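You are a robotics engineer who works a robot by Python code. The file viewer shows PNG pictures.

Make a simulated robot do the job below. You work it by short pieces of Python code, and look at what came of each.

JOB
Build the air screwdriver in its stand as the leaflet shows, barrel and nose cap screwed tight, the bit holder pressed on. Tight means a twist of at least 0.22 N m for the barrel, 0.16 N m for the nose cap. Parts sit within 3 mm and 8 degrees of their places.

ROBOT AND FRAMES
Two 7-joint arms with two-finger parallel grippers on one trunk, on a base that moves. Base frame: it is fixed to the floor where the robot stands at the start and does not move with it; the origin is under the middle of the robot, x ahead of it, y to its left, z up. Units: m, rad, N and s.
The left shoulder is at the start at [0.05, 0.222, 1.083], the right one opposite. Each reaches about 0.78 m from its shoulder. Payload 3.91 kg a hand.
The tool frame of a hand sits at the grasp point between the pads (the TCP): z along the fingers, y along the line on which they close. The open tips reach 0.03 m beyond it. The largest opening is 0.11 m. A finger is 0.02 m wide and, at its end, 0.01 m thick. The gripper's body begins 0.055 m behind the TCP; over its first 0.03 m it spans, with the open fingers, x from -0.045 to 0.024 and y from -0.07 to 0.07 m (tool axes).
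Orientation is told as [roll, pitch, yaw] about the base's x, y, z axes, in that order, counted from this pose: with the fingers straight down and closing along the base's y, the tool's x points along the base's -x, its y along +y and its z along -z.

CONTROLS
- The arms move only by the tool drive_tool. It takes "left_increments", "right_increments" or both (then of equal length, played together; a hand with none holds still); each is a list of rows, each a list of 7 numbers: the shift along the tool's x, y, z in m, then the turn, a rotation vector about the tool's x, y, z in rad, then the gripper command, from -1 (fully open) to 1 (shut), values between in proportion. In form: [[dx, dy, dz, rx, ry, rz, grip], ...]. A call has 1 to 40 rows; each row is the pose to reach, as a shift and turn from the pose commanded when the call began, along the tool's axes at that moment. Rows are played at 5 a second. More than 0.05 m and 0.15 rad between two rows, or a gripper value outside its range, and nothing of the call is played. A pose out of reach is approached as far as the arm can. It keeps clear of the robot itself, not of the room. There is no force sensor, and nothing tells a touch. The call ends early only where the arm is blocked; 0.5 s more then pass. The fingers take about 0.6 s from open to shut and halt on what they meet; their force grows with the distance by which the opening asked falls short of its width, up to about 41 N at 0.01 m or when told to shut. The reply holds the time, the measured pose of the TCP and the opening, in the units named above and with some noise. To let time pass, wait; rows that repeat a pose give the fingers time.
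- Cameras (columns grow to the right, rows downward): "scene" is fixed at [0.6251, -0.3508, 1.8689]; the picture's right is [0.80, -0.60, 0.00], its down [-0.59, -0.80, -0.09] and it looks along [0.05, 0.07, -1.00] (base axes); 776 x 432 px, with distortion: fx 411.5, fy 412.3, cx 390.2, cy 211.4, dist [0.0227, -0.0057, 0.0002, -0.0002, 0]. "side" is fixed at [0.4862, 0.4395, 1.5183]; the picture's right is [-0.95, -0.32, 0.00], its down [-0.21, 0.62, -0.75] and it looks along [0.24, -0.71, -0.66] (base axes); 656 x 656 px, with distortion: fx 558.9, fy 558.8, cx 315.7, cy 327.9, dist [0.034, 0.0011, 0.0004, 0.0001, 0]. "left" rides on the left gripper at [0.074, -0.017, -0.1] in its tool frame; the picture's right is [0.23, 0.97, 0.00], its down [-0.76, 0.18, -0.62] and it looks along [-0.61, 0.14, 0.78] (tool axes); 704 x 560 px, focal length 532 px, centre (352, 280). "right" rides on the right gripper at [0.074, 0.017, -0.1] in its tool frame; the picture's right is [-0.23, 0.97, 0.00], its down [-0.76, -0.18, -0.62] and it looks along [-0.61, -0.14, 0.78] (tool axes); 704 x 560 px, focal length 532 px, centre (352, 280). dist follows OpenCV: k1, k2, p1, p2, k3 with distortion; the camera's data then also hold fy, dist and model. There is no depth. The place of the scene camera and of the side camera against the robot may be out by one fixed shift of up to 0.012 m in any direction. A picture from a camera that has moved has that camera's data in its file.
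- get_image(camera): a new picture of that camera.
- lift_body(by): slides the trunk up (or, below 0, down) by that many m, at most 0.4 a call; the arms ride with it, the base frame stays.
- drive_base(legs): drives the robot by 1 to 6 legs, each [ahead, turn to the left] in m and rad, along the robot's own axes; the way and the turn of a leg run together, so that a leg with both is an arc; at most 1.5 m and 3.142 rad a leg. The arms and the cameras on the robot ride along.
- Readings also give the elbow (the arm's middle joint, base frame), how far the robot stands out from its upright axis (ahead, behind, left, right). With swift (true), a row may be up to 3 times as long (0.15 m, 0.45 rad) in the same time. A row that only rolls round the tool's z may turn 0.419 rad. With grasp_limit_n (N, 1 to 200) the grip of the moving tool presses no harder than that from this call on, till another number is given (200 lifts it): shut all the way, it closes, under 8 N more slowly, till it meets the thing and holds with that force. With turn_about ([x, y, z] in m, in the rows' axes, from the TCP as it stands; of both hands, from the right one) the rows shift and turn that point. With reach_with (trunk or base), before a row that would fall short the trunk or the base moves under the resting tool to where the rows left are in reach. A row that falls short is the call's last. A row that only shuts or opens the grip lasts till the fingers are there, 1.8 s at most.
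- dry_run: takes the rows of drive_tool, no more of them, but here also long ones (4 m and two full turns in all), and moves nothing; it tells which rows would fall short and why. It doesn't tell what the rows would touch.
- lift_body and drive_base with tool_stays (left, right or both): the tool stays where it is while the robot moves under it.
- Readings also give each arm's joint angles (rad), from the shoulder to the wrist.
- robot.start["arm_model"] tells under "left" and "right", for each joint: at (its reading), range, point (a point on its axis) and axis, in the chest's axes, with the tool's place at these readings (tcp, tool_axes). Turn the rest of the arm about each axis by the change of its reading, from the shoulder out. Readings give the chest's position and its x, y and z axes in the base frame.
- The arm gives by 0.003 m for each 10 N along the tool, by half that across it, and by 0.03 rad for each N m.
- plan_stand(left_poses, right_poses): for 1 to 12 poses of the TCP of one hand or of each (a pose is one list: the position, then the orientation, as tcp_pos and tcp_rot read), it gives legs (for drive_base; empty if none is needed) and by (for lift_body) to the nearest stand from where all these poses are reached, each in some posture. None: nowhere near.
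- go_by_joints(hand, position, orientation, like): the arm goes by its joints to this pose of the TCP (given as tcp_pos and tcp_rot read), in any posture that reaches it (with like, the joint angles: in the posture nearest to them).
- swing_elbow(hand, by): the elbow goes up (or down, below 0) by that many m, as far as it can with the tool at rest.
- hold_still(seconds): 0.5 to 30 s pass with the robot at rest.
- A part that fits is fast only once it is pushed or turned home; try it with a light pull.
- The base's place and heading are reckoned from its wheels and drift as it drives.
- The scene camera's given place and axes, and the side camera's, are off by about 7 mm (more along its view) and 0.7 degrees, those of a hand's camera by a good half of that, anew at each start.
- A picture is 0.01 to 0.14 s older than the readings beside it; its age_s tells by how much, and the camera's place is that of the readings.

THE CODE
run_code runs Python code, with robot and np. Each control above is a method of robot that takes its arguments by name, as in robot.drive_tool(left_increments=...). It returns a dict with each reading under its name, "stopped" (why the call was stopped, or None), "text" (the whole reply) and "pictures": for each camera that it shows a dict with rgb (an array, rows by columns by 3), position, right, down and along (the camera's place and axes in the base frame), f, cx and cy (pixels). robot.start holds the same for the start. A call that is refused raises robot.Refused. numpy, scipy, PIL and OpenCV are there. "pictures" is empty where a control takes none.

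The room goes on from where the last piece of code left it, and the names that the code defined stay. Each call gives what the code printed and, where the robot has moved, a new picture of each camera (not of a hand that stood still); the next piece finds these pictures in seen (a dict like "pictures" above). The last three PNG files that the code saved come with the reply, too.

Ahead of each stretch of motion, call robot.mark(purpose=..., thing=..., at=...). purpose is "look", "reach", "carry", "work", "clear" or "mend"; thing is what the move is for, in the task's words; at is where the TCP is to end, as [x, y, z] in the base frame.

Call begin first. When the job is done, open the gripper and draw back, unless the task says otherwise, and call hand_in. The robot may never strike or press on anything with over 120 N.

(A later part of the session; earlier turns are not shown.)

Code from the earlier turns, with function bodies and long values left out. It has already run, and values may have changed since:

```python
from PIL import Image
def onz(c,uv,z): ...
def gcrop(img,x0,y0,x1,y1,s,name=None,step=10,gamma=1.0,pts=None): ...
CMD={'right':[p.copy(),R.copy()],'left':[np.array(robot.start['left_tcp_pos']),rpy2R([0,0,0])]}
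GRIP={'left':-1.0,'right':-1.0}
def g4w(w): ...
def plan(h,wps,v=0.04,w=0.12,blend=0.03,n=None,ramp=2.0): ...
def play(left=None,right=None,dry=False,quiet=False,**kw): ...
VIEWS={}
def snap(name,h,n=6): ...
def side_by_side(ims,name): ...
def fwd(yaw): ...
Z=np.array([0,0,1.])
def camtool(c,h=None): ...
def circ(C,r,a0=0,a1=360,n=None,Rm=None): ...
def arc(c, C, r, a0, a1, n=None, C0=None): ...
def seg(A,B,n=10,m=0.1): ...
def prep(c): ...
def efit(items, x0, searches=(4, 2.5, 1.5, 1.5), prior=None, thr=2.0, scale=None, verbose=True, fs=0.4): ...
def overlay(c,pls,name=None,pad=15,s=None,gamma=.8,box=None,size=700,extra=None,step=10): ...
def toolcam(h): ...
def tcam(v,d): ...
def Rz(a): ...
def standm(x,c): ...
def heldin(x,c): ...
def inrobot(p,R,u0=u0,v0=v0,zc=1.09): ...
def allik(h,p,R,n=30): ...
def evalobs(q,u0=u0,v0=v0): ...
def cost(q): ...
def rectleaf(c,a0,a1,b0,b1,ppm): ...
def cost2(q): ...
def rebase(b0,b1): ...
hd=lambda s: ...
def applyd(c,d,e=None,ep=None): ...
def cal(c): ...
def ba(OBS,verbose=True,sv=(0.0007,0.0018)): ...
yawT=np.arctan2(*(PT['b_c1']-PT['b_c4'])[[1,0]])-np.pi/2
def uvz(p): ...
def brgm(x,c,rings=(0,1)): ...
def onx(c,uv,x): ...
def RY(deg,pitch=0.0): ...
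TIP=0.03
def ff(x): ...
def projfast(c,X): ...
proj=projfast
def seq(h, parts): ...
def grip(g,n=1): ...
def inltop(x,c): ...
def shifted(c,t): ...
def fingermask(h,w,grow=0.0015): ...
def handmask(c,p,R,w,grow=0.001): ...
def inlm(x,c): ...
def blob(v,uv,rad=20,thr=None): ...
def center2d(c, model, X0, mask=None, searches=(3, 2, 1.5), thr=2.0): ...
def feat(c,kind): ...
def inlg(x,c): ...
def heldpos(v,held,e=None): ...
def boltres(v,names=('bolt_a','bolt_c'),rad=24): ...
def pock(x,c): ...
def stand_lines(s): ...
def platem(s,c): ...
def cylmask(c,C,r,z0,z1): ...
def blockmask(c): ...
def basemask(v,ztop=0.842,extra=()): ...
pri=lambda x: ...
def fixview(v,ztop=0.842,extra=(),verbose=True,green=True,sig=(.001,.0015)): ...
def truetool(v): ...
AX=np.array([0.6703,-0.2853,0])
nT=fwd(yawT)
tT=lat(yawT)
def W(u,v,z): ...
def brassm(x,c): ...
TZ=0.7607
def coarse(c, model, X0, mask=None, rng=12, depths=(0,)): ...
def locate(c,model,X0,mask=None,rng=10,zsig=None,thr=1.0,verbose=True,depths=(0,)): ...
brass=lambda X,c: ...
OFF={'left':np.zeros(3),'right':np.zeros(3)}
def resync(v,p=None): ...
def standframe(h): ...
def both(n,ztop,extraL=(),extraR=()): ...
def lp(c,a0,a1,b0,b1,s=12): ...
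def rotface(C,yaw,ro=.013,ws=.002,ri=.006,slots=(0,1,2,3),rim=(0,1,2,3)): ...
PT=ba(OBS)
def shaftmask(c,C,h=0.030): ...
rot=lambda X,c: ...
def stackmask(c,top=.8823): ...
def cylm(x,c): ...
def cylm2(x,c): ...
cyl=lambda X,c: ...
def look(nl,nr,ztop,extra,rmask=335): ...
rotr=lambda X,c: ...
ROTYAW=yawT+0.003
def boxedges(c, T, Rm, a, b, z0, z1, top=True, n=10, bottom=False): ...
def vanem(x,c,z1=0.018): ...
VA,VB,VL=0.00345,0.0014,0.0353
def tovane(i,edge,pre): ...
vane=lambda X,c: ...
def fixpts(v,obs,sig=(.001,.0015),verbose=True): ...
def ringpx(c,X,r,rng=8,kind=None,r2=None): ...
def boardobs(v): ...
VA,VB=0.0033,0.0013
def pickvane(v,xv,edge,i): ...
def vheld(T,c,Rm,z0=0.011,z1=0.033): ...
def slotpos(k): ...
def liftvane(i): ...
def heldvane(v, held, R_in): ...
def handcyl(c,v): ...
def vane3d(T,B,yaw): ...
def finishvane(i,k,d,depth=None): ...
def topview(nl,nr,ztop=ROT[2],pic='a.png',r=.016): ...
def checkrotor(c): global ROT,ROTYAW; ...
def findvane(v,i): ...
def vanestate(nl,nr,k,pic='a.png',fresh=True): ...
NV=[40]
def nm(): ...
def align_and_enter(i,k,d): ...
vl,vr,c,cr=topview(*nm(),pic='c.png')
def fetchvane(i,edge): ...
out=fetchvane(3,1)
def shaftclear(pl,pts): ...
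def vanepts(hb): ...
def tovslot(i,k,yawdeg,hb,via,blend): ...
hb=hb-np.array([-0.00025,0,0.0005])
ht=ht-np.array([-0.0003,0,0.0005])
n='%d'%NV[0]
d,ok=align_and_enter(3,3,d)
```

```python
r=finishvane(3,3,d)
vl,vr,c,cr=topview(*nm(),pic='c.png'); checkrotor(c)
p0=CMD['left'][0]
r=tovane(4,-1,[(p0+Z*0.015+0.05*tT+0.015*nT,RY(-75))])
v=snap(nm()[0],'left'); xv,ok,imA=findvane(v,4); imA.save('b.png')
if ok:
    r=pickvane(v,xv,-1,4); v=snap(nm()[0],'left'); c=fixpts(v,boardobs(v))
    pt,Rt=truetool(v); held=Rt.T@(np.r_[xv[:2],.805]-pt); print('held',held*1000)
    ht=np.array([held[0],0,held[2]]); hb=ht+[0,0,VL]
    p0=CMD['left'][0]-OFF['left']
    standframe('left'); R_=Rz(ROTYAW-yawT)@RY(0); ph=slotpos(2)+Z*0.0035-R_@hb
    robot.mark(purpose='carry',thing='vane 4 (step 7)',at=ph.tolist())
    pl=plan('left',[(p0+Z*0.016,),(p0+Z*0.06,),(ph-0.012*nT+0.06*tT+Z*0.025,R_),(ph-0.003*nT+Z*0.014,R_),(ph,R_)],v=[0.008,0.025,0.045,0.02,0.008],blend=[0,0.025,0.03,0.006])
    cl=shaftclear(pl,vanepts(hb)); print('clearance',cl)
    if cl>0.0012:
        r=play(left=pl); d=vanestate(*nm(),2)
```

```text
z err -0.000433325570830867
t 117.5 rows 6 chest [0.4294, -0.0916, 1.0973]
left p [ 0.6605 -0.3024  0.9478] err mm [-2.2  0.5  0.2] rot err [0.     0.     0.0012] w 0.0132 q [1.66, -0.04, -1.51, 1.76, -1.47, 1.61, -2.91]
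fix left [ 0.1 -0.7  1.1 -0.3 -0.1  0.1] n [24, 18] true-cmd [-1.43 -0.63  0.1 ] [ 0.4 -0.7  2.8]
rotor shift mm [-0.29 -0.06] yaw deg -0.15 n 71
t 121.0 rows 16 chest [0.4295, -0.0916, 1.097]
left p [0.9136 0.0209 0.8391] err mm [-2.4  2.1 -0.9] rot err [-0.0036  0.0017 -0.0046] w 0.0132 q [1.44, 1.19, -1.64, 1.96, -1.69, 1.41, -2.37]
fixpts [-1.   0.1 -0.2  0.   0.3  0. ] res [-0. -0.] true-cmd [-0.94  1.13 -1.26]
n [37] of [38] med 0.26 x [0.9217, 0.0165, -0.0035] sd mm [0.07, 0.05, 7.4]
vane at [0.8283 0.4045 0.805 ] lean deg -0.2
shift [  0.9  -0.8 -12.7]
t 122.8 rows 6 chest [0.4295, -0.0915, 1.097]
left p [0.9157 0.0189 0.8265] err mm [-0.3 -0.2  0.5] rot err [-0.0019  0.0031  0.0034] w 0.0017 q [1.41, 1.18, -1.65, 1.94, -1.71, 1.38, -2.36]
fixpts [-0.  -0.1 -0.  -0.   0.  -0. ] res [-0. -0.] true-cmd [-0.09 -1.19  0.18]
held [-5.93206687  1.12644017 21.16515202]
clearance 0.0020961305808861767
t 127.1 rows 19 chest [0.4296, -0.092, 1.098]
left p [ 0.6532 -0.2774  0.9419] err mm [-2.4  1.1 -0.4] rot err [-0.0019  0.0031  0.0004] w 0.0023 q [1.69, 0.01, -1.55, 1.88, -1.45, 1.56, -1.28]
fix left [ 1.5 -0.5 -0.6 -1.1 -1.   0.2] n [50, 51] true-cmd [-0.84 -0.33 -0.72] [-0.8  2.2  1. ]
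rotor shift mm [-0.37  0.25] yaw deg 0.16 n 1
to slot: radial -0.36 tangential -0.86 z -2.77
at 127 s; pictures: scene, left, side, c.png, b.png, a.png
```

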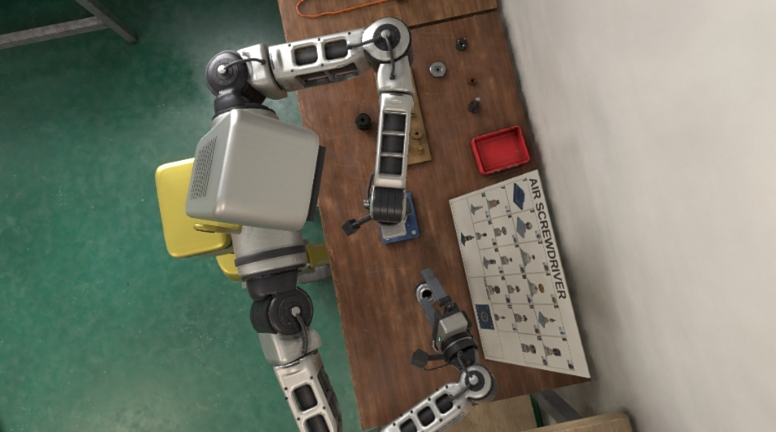

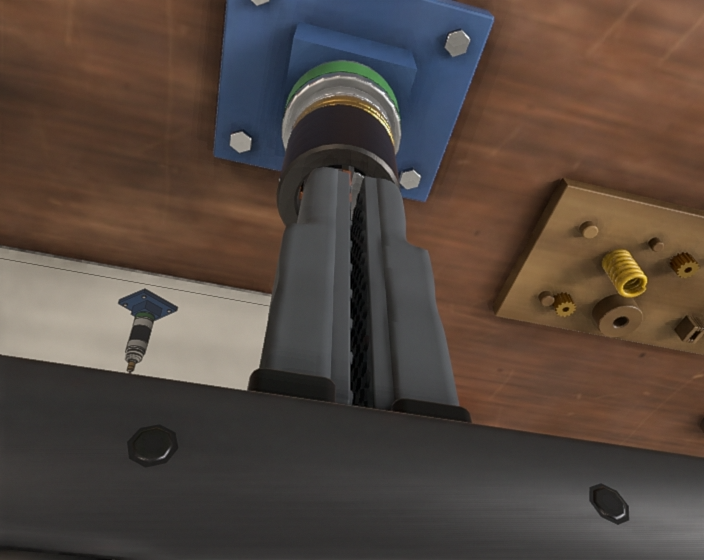

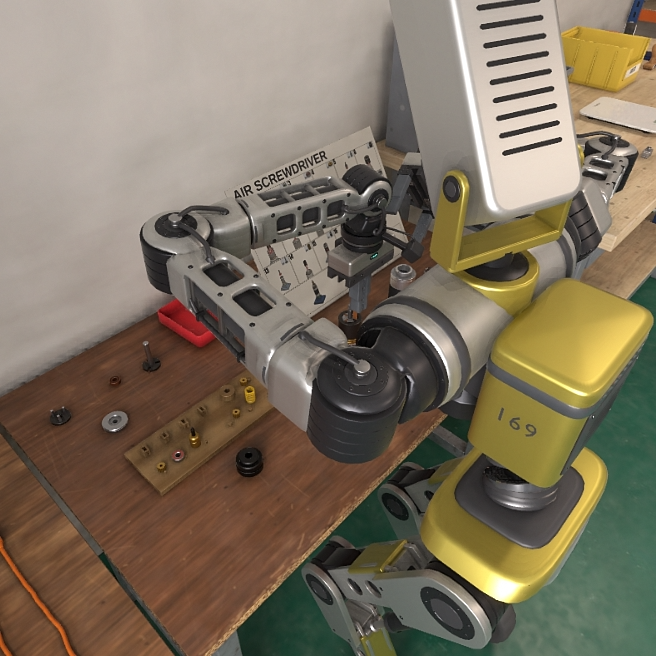

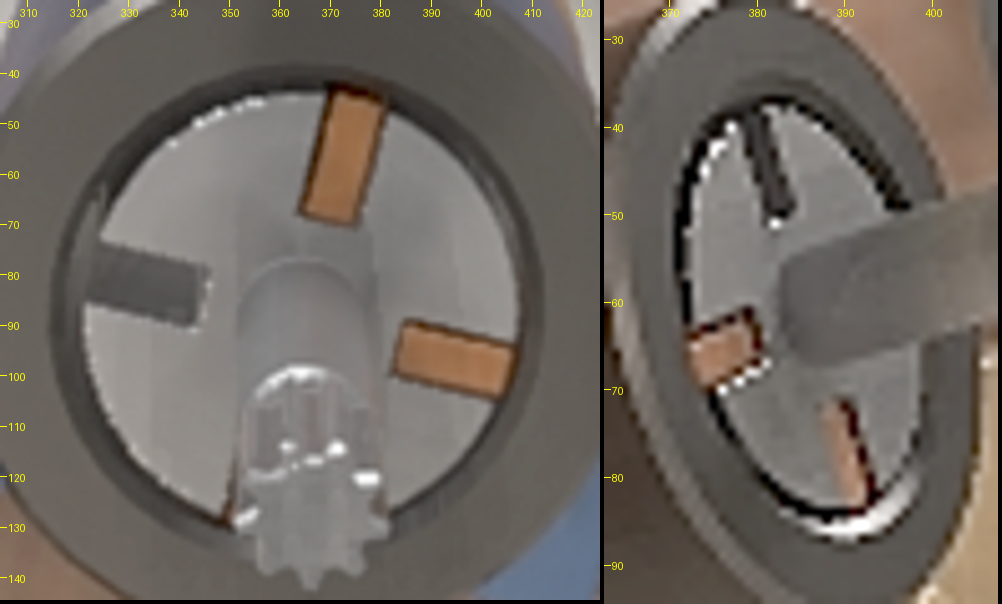

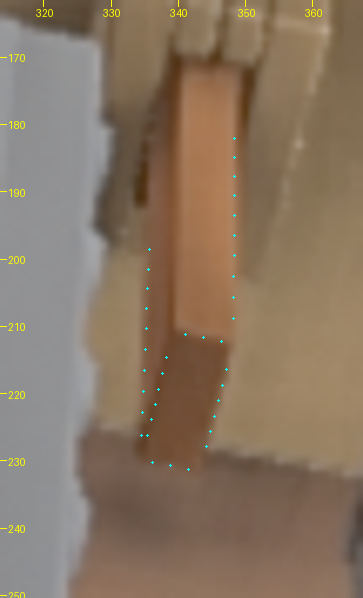

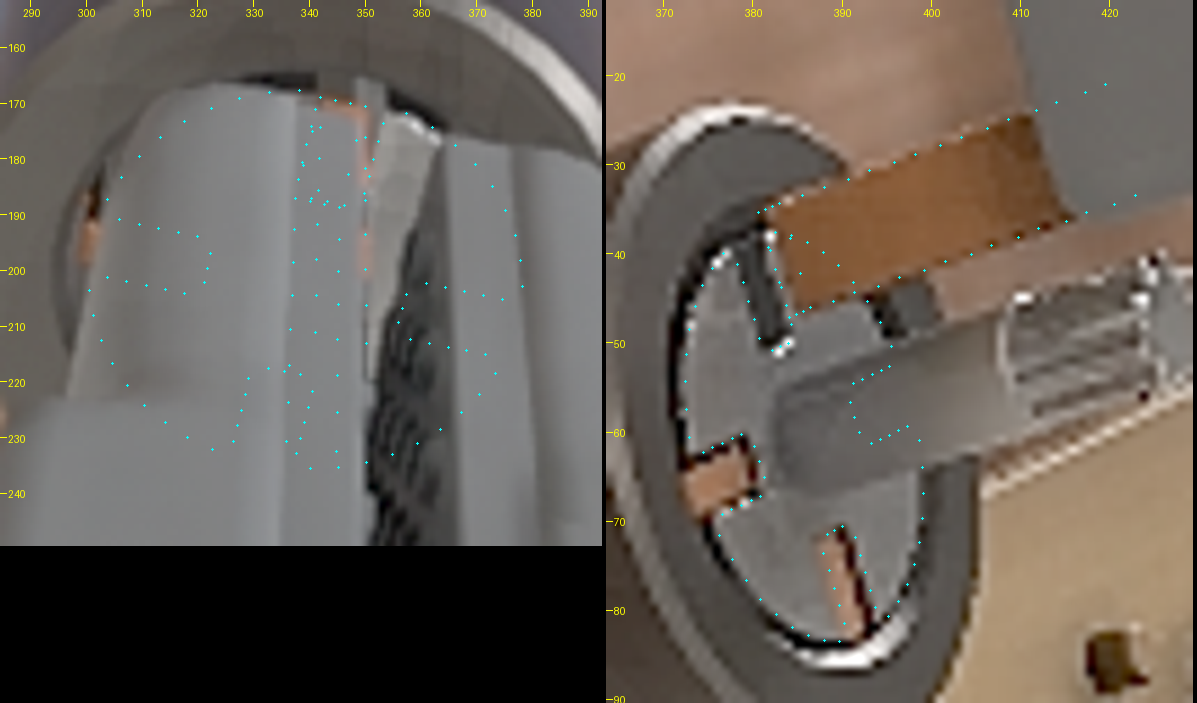

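```python
ROT=np.r_[AX[:2]+[-0.00027,0.00005],0.8823]; ROTYAW=yawT-0.002
_checkrotor=checkrotor
def checkrotor(c): return np.r_[ROT[:2],ROTYAW]
hb=hb+[0.0002,0,-0.0002]; ht=ht+[0.0002,0,-0.0002]
n='%d'%NV[0]; d=vanestate('L'+n,'R'+n,2,pic=None,fresh=False)
d,ok=align_and_enter(4,2,d); print(ok)
checkrotor=_checkrotor
```

```text
to slot: radial -0.74 tangential -0.77 z -2.97
fix left [ 0.8  0.1  0.6 -0.4 -0.9  1.2] n [50, 47] true-cmd [-0.72  0.09 -0.5 ] [-2.   1.8  1.4]
to slot: radial -0.02 tangential 0.38 z -1.52
fix left [ 0.6  0.2  0.3 -0.3 -1.5  0.9] n [50, 51] true-cmd [-0.8   0.39 -0.13] [-3.1  0.8  0.8]
to slot: radial -0.12 tangential 0.20 z 3.62
True
at 129 s; pictures: scene, left, side, a.png
```

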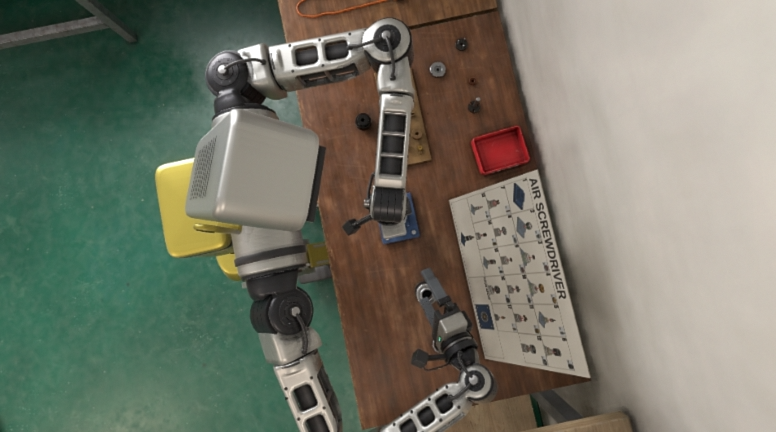

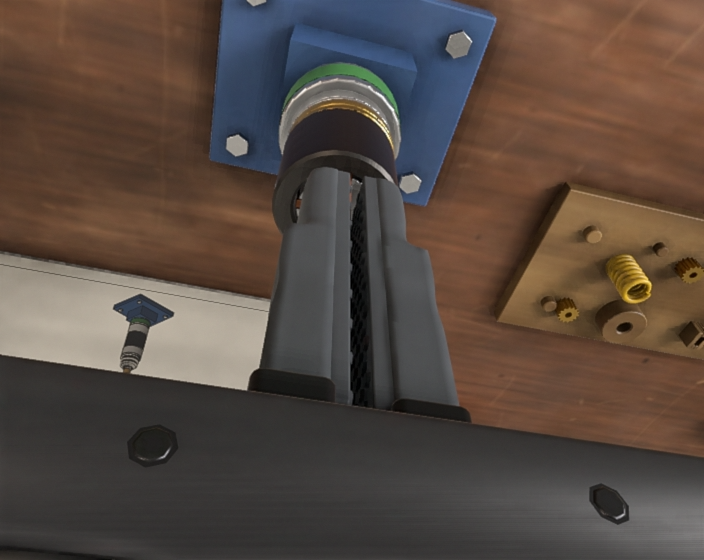

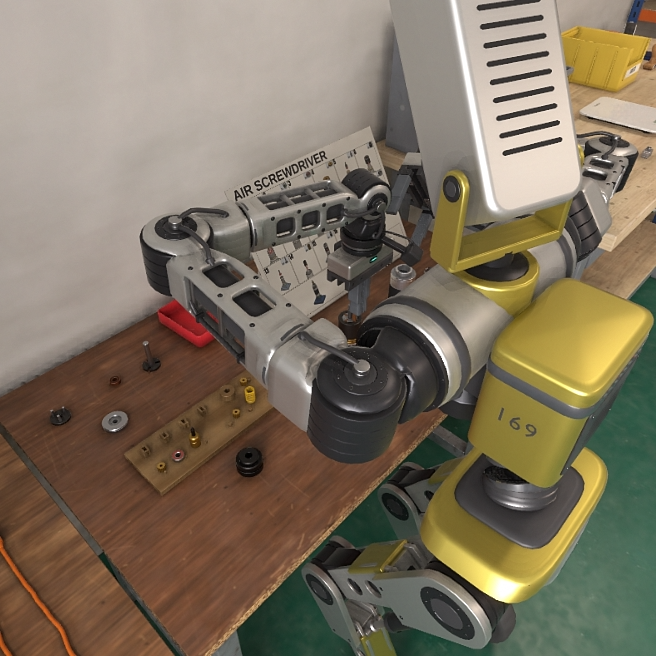

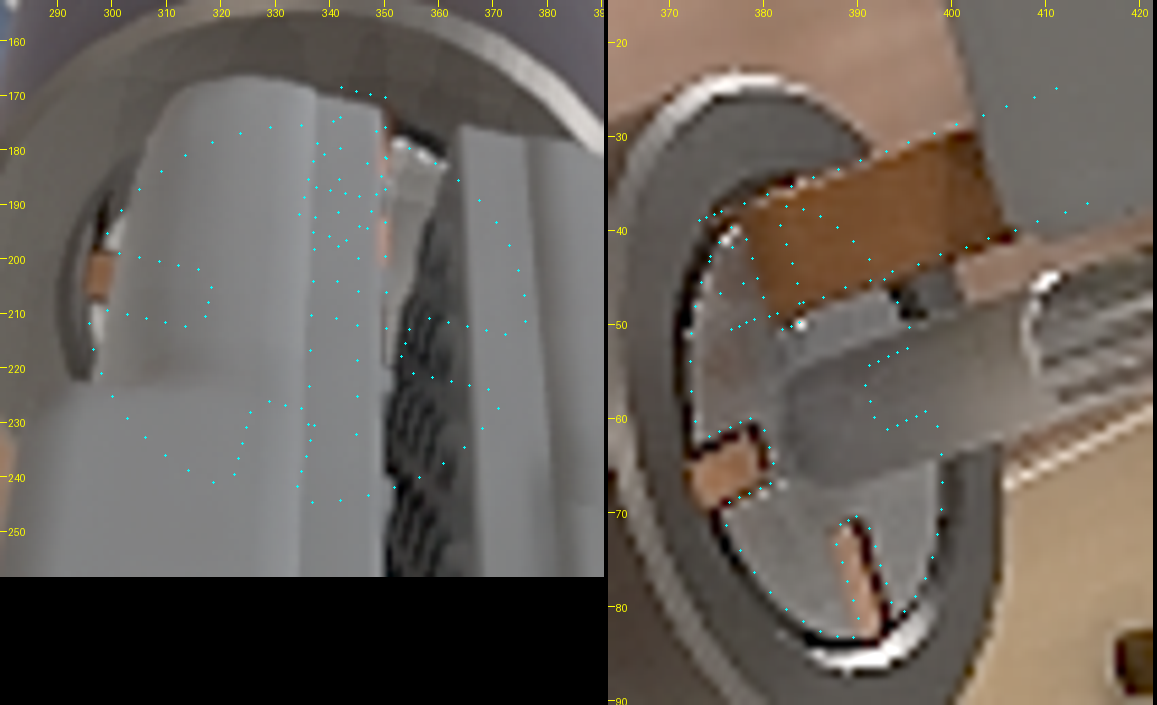

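```python
r=finishvane(4,2,d)
vl,vr,c,cr=topview(*nm(),pic='c.png')
sp=np.r_[PT['steelplate'][:2],0]; ph=sp+Z*(TZ+0.009+0.014+TIP); p0=CMD['left'][0]
robot.mark(purpose='reach',thing='front end plate (step 8)',at=ph.tolist())
pl=plan('left',[(p0+Z*0.01+0.05*tT+0.01*nT,RY(0),g4w(.025)),(ph+Z*0.055-0.03*tT-0.015*nT,RY(0),g4w(.058)),(ph+Z*0.014,),(ph,)],v=[0.03,0.045,0.03,0.012],blend=[0.02,0.035,0.006])
r=play(left=pl); v=snap(nm()[0],'left'); c=cal(v)
overlay(c,[circ(sp+Z*(TZ+.009),.021),circ(sp+Z*(TZ+.009),.0114),circ(PT['steelplate'],.0045)],'a.png',pad=30,size=900)
```

```text
z err 0.0011709111012503381
t 132.2 rows 6 chest [0.4297, -0.092, 1.098]
left p [ 0.6515 -0.2773  0.9467] err mm [-1.3 -0.3  0.1] rot err [-0.0028  0.0035  0.0004] w 0.0134 q [1.69, 0.01, -1.54, 1.88, -1.44, 1.56, -1.27]
fix left [ 0.6  0.7 -0.2 -0.2 -0.7  0.3] n [48, 46] true-cmd [ 0.11 -0.74 -0.65] [-2.5  2.6  1.4]
t 135.5 rows 15 chest [0.4306, -0.0913, 1.0997]
left p [ 1.0064 -0.0258  0.8129] err mm [-0.9  0.6 -0.8] rot err [ 0.0031 -0.0004 -0.0006] w 0.0582 q [1.41, 0.89, -1.65, 1.46, -1.65, 1.36, -2.56]
at 136 s; pictures: scene, left, side, c.png, a.png
```

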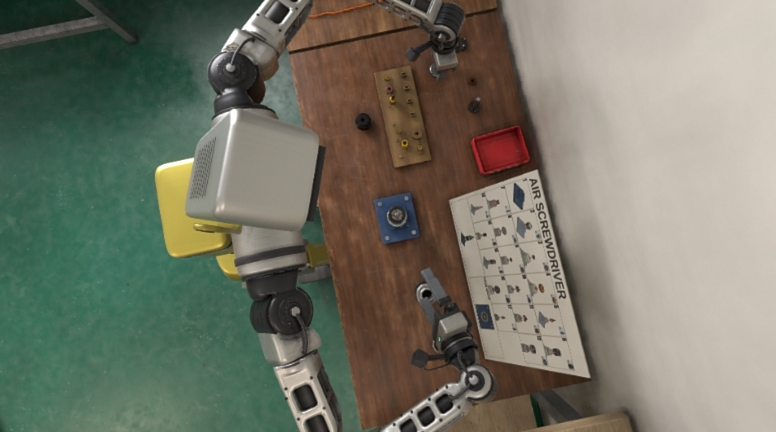

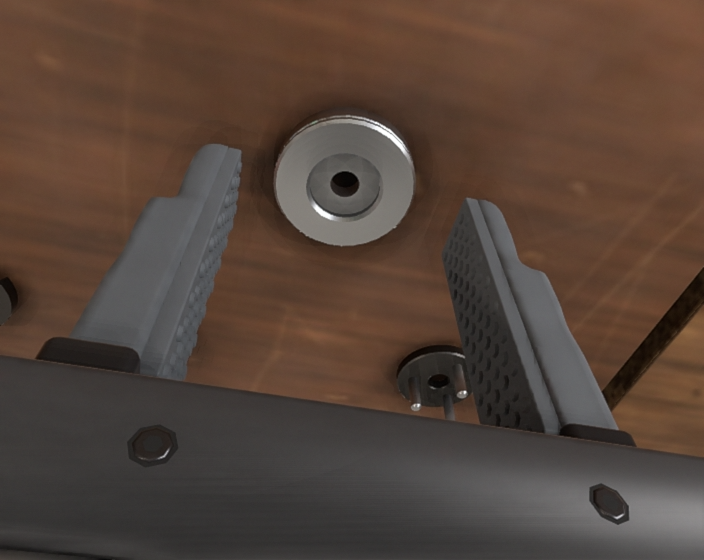

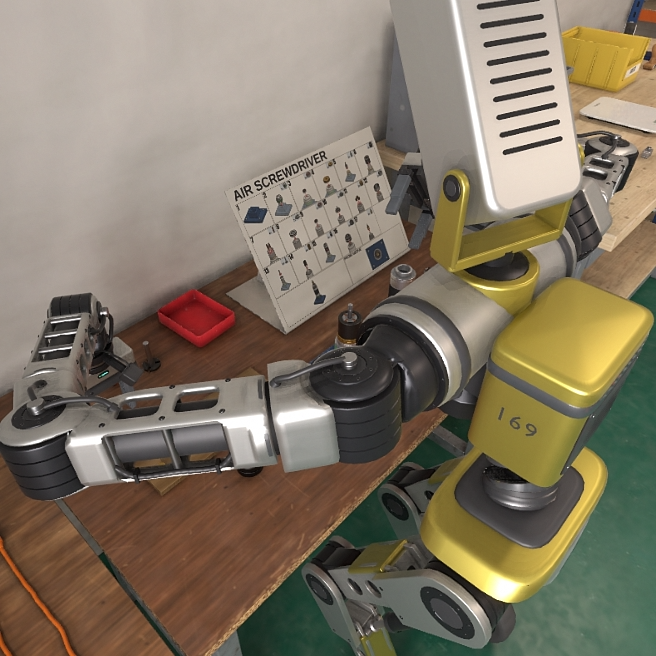

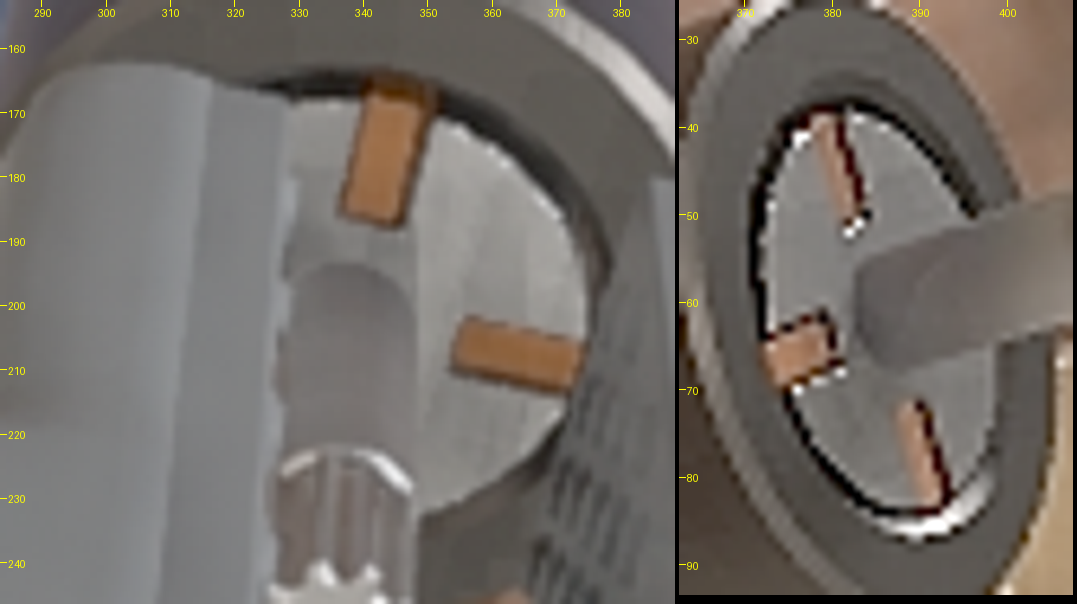

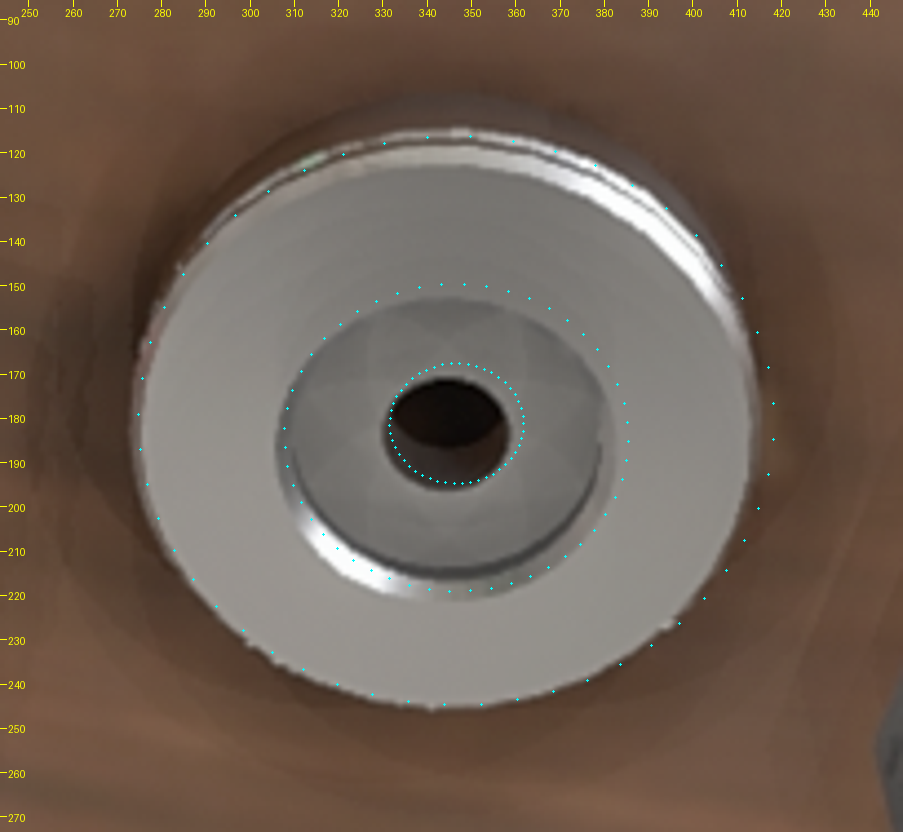

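```python
def steelm(x,c):
    C=np.array(x[:3]); rt,rp,rh,dh=x[3:7]
    return [arc(c,C,rt,120,240),arc(c,C,rt-.0001,-65,65),circ(C,rp,n=36),circ(C-Z*dh,rh,n=20)]
X0=onz(c,(344,186.5),TZ+.008)
xs_=efit([(c,steelm)],[*X0,.0201,.0113,.0043,.003],searches=(3,2,1.5),prior=lambda x:[(x[3]-.0201)*2e4],thr=1)
SP=xs_.copy(); steel=lambda X,c: steelm([*X,*SP[3:]],c)
xq=efit([(c,lambda x,c:[arc(c,[*SP[:2],x[0]],.021,-40,40)])],[SP[2]-.008],searches=(4,2),thr=.3); print('thickness',SP[2]-xq[0])
im0=overlay(c,steel(SP[:3],c)+[arc(c,[*SP[:2],xq[0]],.021,-40,40)],size=500)
def pickround(v,Xtop,tipdepth,w_open,thing,force=20,vv=0.007,lateral=np.zeros(3)):
    resync(v); pg=np.r_[Xtop[:2],Xtop[2]-tipdepth+TIP]+lateral; sh=pg-CMD['left'][0]; print('shift',(sh*1000).round(1))
    assert np.linalg.norm(sh[:2])<0.005
    robot.mark(purpose='reach',thing=thing,at=pg.tolist())
    return play(left=seq('left',[dict(wps=[(pg-Z*sh[2]*0.55,),(pg,None,g4w(w_open))],v=vv,blend=0.003,ramp=1.5),grip(None),grip(1.0)]),grasp_limit_n=force)
r=pickround(v,SP[:3],0.006,0.052,'front end plate (step 8)')
v=snap(nm()[0],'left'); c=cal(v); mL=fingermask('left',v['w'])
xh=locate(c,steel,SP[:3],mL); pt,Rt=camtool(v); held=Rt.T@(xh-pt); print('held',held*1000)
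side_by_side([im0,overlay(c,steel(xh,c),size=500)],'b.png')
```

```text
n [89] of [91] med 0.32 x [1.0048, -0.0265, 0.7743, 0.0201, 0.0102, 0.004, 0.0014] sd mm [0.15, 0.04, 0.28, 0.02, 0.04, 0.03, 0.1]
n [11] of [11] med 0.72 x [0.766] sd mm [0.21]
thickness 0.008323918671487518
shift [ -1.4  -0.6 -14.8]
t 137.2 rows 6 chest [0.4306, -0.0913, 1.0997]
left p [ 1.0032 -0.0271  0.7971] err mm [-1.6 -0.6 -1.2] rot err [ 0.0018 -0.0008  0.0024] w 0.0409 q [1.38, 0.88, -1.66, 1.46, -1.67, 1.33, -2.55]
n [88] of [91] med 0.39 x [1.0044, -0.0275, 0.7723] sd mm [0.16, 0.05, 0.26]
held [-0.22111448 -0.70523509 24.47347592]
at 137 s; pictures: scene, left, side, b.png
```

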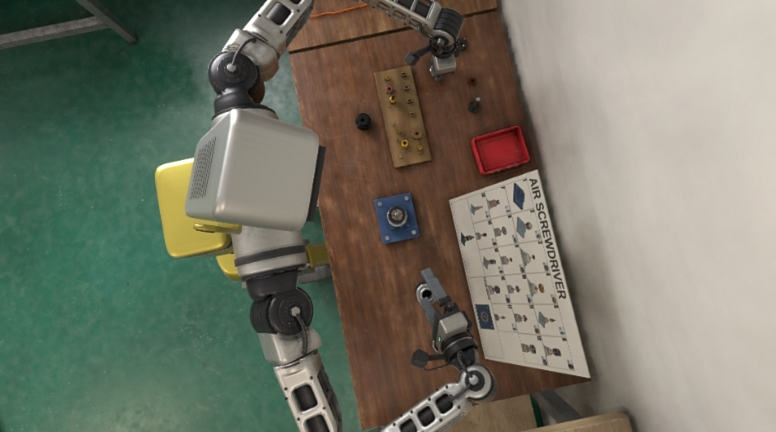

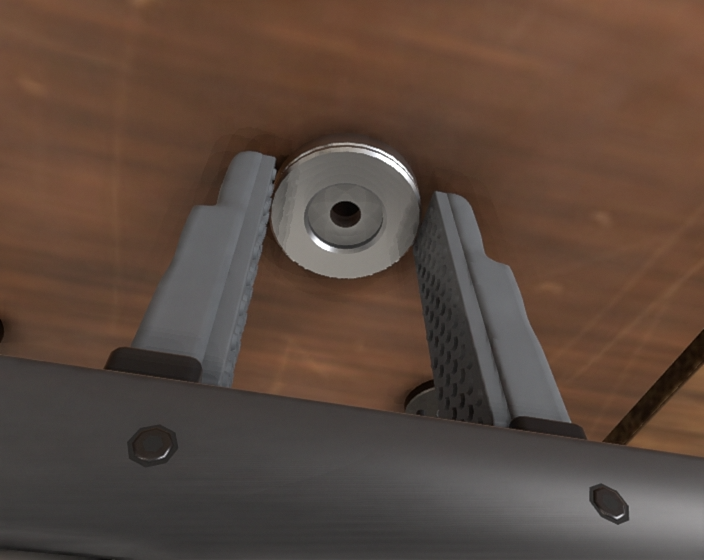

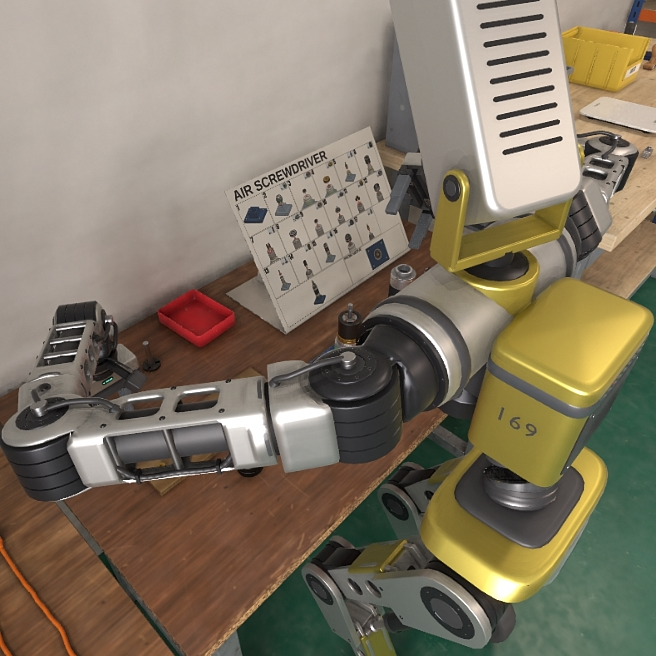

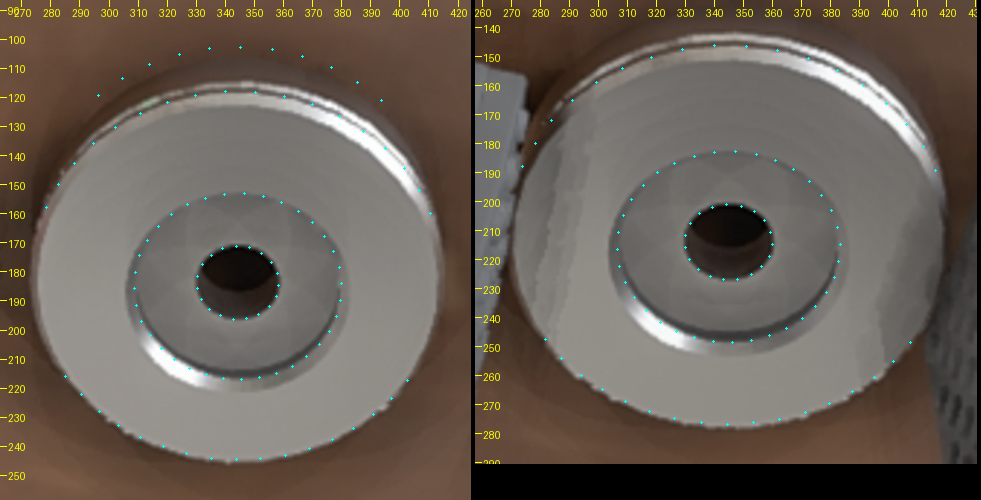

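```python
import inspect
print(v.keys(), CMD, GRIP, OFF)
n1,n2=nm(); v=snap(n1,'left'); c=cal(v)
gcrop(c['rgb'],200,100,520,380,3,'a.png',gamma=.8,step=20)
Image.fromarray(c['rgb']).save('b.png')
```

```text
dict_keys(['position', 'right', 'down', 'along', 'f', 'cx', 'cy', 'age_s', 'rgb', 'hand', 'cmd', 'meas', 'w', 'base', '_g']) {'right': [array([ 0.616162  , -0.47343605,  0.98899999]), array([[-0.93228024,  0.33407371,  0.13873827],
       [ 0.29026126,  0.46198104,  0.83804649],
       [ 0.21587485,  0.82156453, -0.52766445]])], 'left': [array([ 1.00482342, -0.02654184,  0.79831955]), array([[-0.90627006,  0.42269916,  0.        ],
       [ 0.42269916,  0.90627006,  0.        ],
       [ 0.        ,  0.        , -1.        ]])]} {'left': 1.0, 'right': -1.0} {'left': array([-0.00100563,  0.00049121, -0.00059786]), 'right': array([0., 0., 0.])}
at 137 s; pictures: a.png, b.png
```

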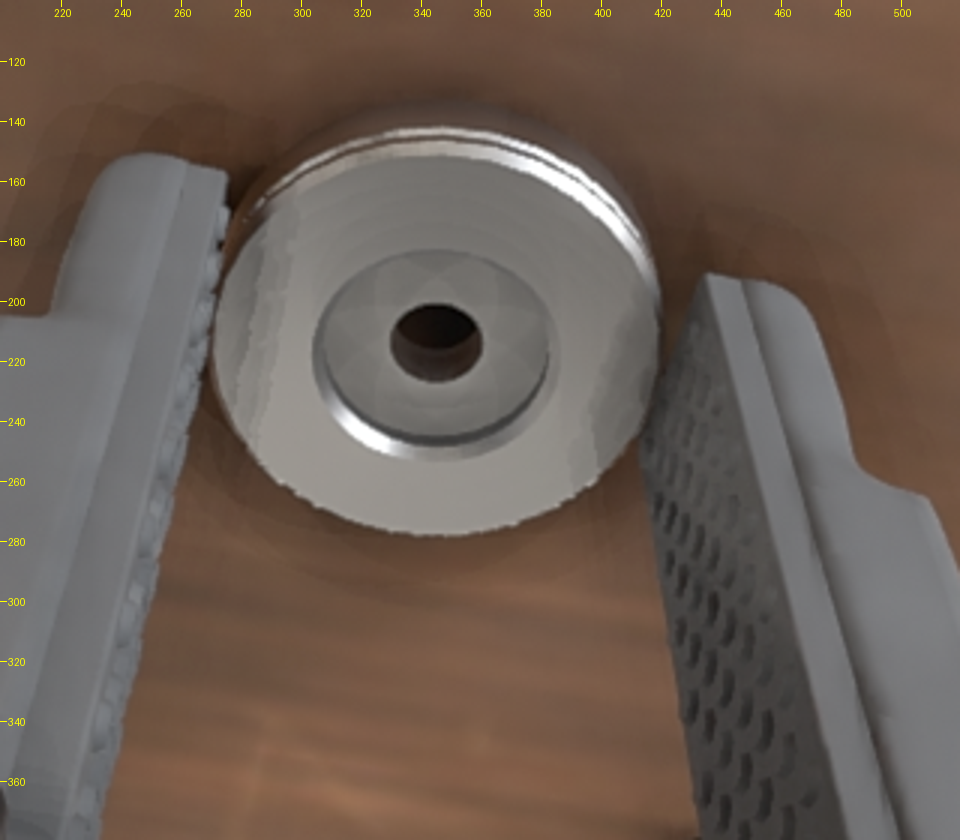

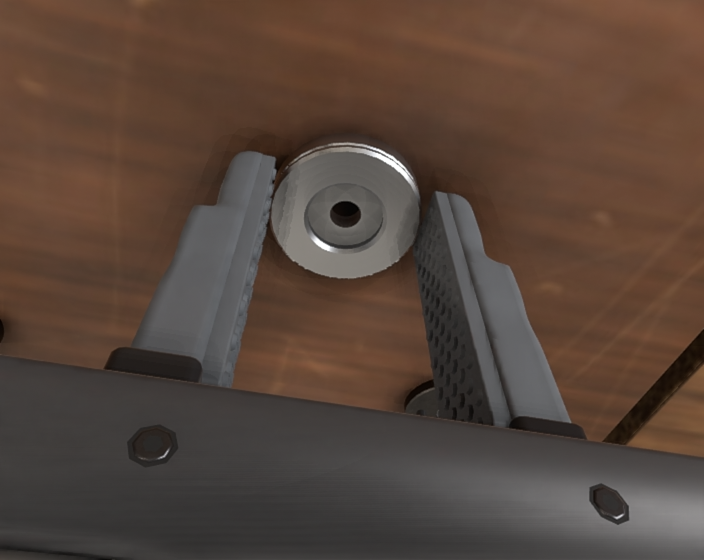

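```python
print(list(VIEWS)[-8:])
tc=toolcam('left'); tc=dict(tc); tc['rgb']=v['rgb']; prep(tc)
def stm(x,c):
    C=np.array([x[0],x[1],x[2]]); rt,rp,rh,dh=x[3:7]
    return [circ(C,rt,-55,55),circ(C,rt,125,235),circ(C,rp,n=36),circ(C+Z*dh,rh,n=20)]
for z0 in (0.028,0.030):
    x=efit([(tc,stm)],[0,-0.0007,z0,.0201,.0113,.0043,.003],searches=(3,2,1.5),thr=1,prior=lambda x:[(x[2]-z0)*1e5])
    C=x[:3]
    ex=[circ(C+Z*0.001,.021,n=60),circ(C+Z*0.008,.021,-70,70)]
    ims=overlay(tc,stm(x,tc)+ex+[seg([-.01,s*.02045,.03],[.01,s*.02045,.03],8,0) for s in(-1,1)],'a%d.png'%(z0*1000),gamma=.6,size=900)
```

```text
['R55', 'L56', 'R56', 'L57', 'R57', 'L58', 'L59', 'L60']
n [52] of [86] med 0.34 x [-0.0005, -0.0006, 0.028, 0.0199, 0.0112, 0.0044, 0.0047] sd mm [0.04, 0.04, 0.0, 0.05, 0.04, 0.05, 0.12]
n [44] of [86] med 0.56 x [0.0007, -0.0008, 0.03, 0.0197, 0.0115, 0.0043, 0.0007] sd mm [0.09, 0.05, 0.0, 0.09, 0.06, 0.06, 0.19]
at 137 s; pictures: a28.png, a30.png
```

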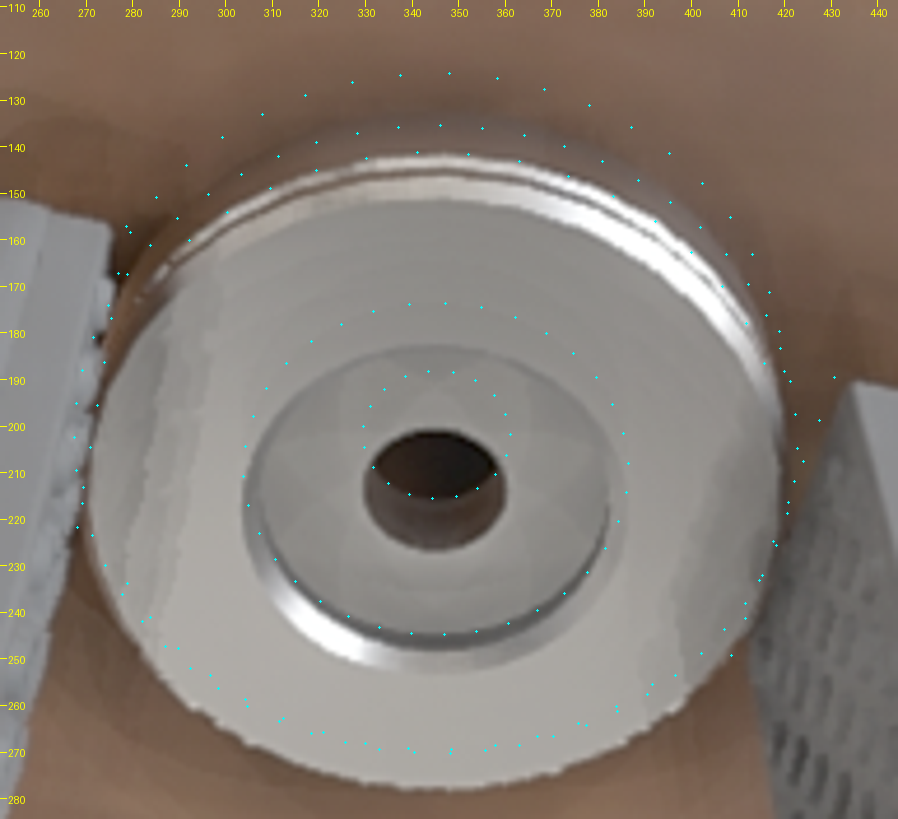

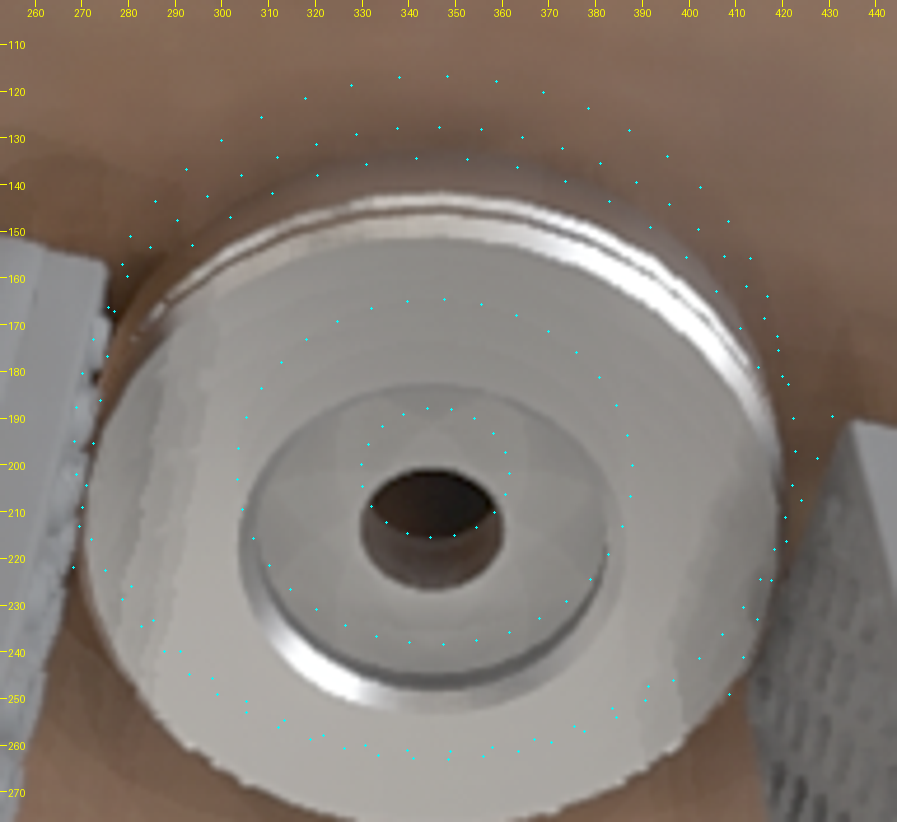

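```python
def fitcirc(P):
    P=np.array(P)[:,:2]; A=np.c_[2*P,np.ones(len(P))]; s=np.linalg.lstsq(A,(P**2).sum(1),rcond=None)[0]; r=np.sqrt(s[2]+s[0]**2+s[1]**2)
    return s[:2],r,np.abs(np.linalg.norm(P-s[:2],axis=1)-r).max()
top=[(345,151),(320,154),(300,162),(380,158),(400,171),(345,278),(310,269),(380,271),(290,256),(400,259)]
pk=[(303.5,217),(386.5,217),(345,182.5),(345,252.5)]
ho=[(329.7,213),(360.5,213),(345,226.5),(345,200.7)]
for z in (0.024,0.026,0.028,0.030,0.032):
    print(z,[ (np.round(a*1000,2).tolist(),round(b*1000,2),round(e*1000,2)) for a,b,e in [fitcirc([onz(tc,np.array(u,float),z) for u in S]) for S in (top,pk,ho,[(270.3,213),(419.3,210),(345,146),(275,190),(415,187)])]])
for k in ('L58','L59'):
    print(k,VIEWS[k]['cmd'][0],VIEWS[k]['w'],camtool(VIEWS[k])[0])
print(camtool(v)[0])
ims=[]
for k in ('L58','L59'):
    cc=cal(VIEWS[k]); U=proj(cc,circ([CMD['left'][0][0],CMD['left'][0][1],0.768],.026)); ims.append(gcrop(cc['rgb'],U[:,0].min(),U[:,1].min(),U[:,0].max(),U[:,1].max(),4.5,gamma=.6))
side_by_side(ims,'a.png')
```

```text
0.024 [([-0.66, -0.32], np.float64(19.66), np.float64(0.34)), ([-0.57, -0.59], np.float64(10.9), np.float64(0.07)), ([1.04, -0.93], np.float64(4.0), np.float64(0.06)), ([0.48, -0.76], np.float64(19.54), np.float64(0.15))]
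0.026 [([-1.89, -0.05], np.float64(19.99), np.float64(0.35)), ([-1.8, -0.32], np.float64(11.08), np.float64(0.07)), ([-0.16, -0.67], np.float64(4.06), np.float64(0.06)), ([-0.72, -0.5], np.float64(19.86), np.float64(0.15))]
0.028 [([-3.12, 0.22], np.float64(20.32), np.float64(0.35)), ([-3.03, -0.05], np.float64(11.26), np.float64(0.07)), ([-1.36, -0.41], np.float64(4.13), np.float64(0.06)), ([-1.93, -0.23], np.float64(20.19), np.float64(0.16))]
0.03 [([-4.35, 0.49], np.float64(20.64), np.float64(0.36)), ([-4.25, 0.21], np.float64(11.45), np.float64(0.07)), ([-2.56, -0.15], np.float64(4.2), np.float64(0.06)), ([-3.14, 0.03], np.float64(20.52), np.float64(0.16))]
0.032 [([-5.57, 0.76], np.float64(20.97), np.float64(0.36)), ([-5.48, 0.48], np.float64(11.63), np.float64(0.07)), ([-3.76, 0.11], np.float64(4.26), np.float64(0.06)), ([-4.35, 0.3], np.float64(20.84), np.float64(0.16))]
L58 [ 1.00726647 -0.02640844  0.8137    ] 0.0582 [ 1.00626084 -0.02591723  0.81310214]
L59 [ 1.00482342 -0.02654184  0.79831955] 0.0409 [ 1.00448568 -0.02684425  0.79675766]
[ 1.00448568 -0.02684425  0.79675766]
at 137 s; pictures: a.png
```

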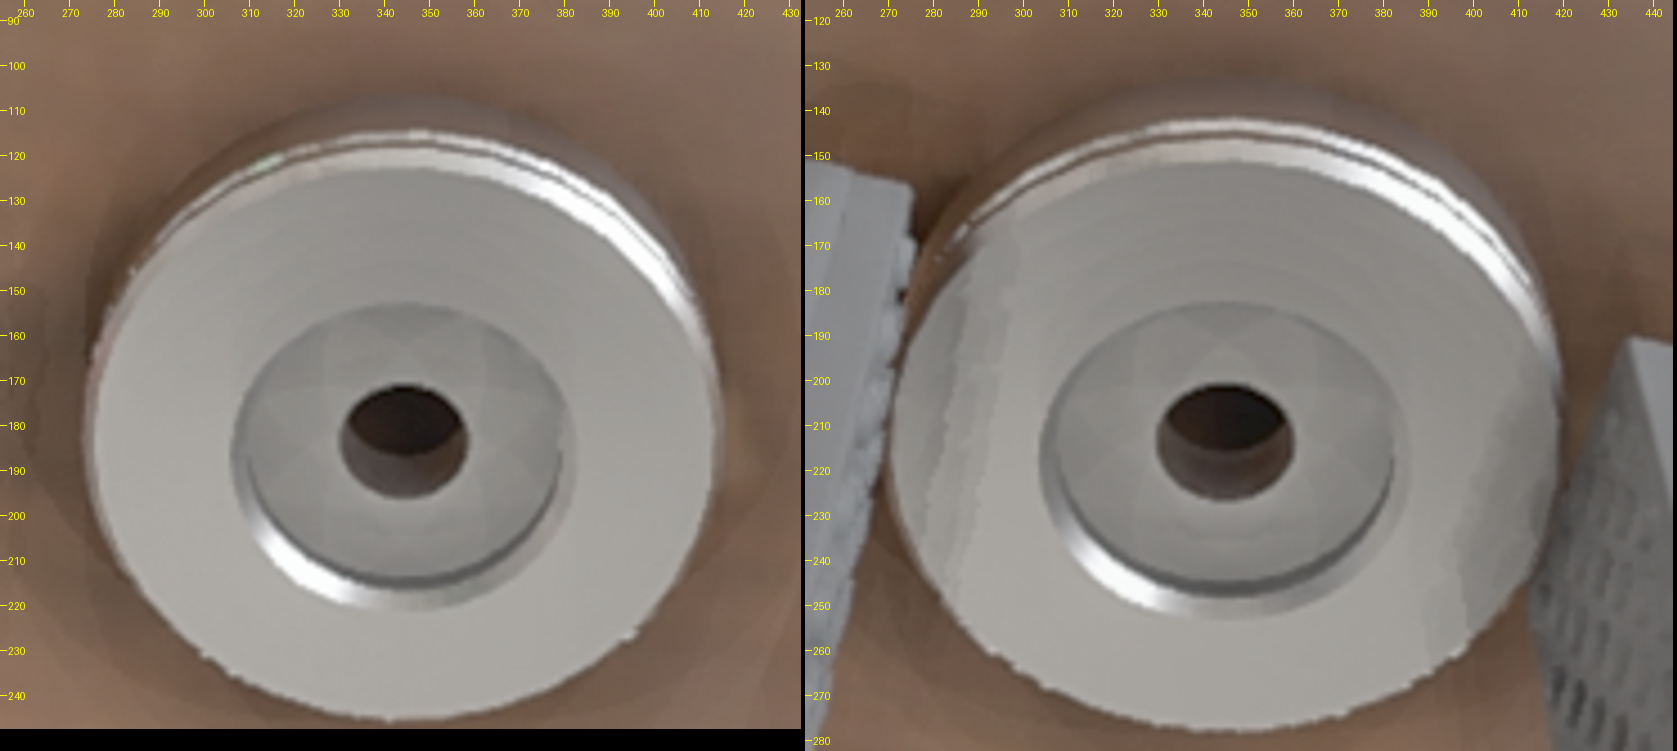

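```python
h='left'; p0,R0=CMD[h]
pg=p0+R0@np.array([-0.0026,0,0.0040])
robot.mark(purpose='mend',thing='steel front plate',at=pg.tolist())
r=play(left=seq(h,[grip(g4w(0.048),2),dict(wps=[(pg,None,g4w(0.048))],v=0.004,ramp=1),grip(1.0)]),grasp_limit_n=20)
n1,n2=nm(); v=snap(n1,'left'); c=cal(v)
gcrop(c['rgb'],230,120,470,320,4,'a.png',gamma=.7,step=10)
```

```text
t 139.1 rows 6 chest [0.4305, -0.0913, 1.0997]
left p [ 1.0054 -0.0272  0.7955] err mm [-1.8  0.4  1.2] rot err [ 0.0005 -0.0013  0.0004] w 0.041 q [1.38, 0.87, -1.66, 1.44, -1.67, 1.32, -2.56]
at 139 s; pictures: scene, side, a.png
```

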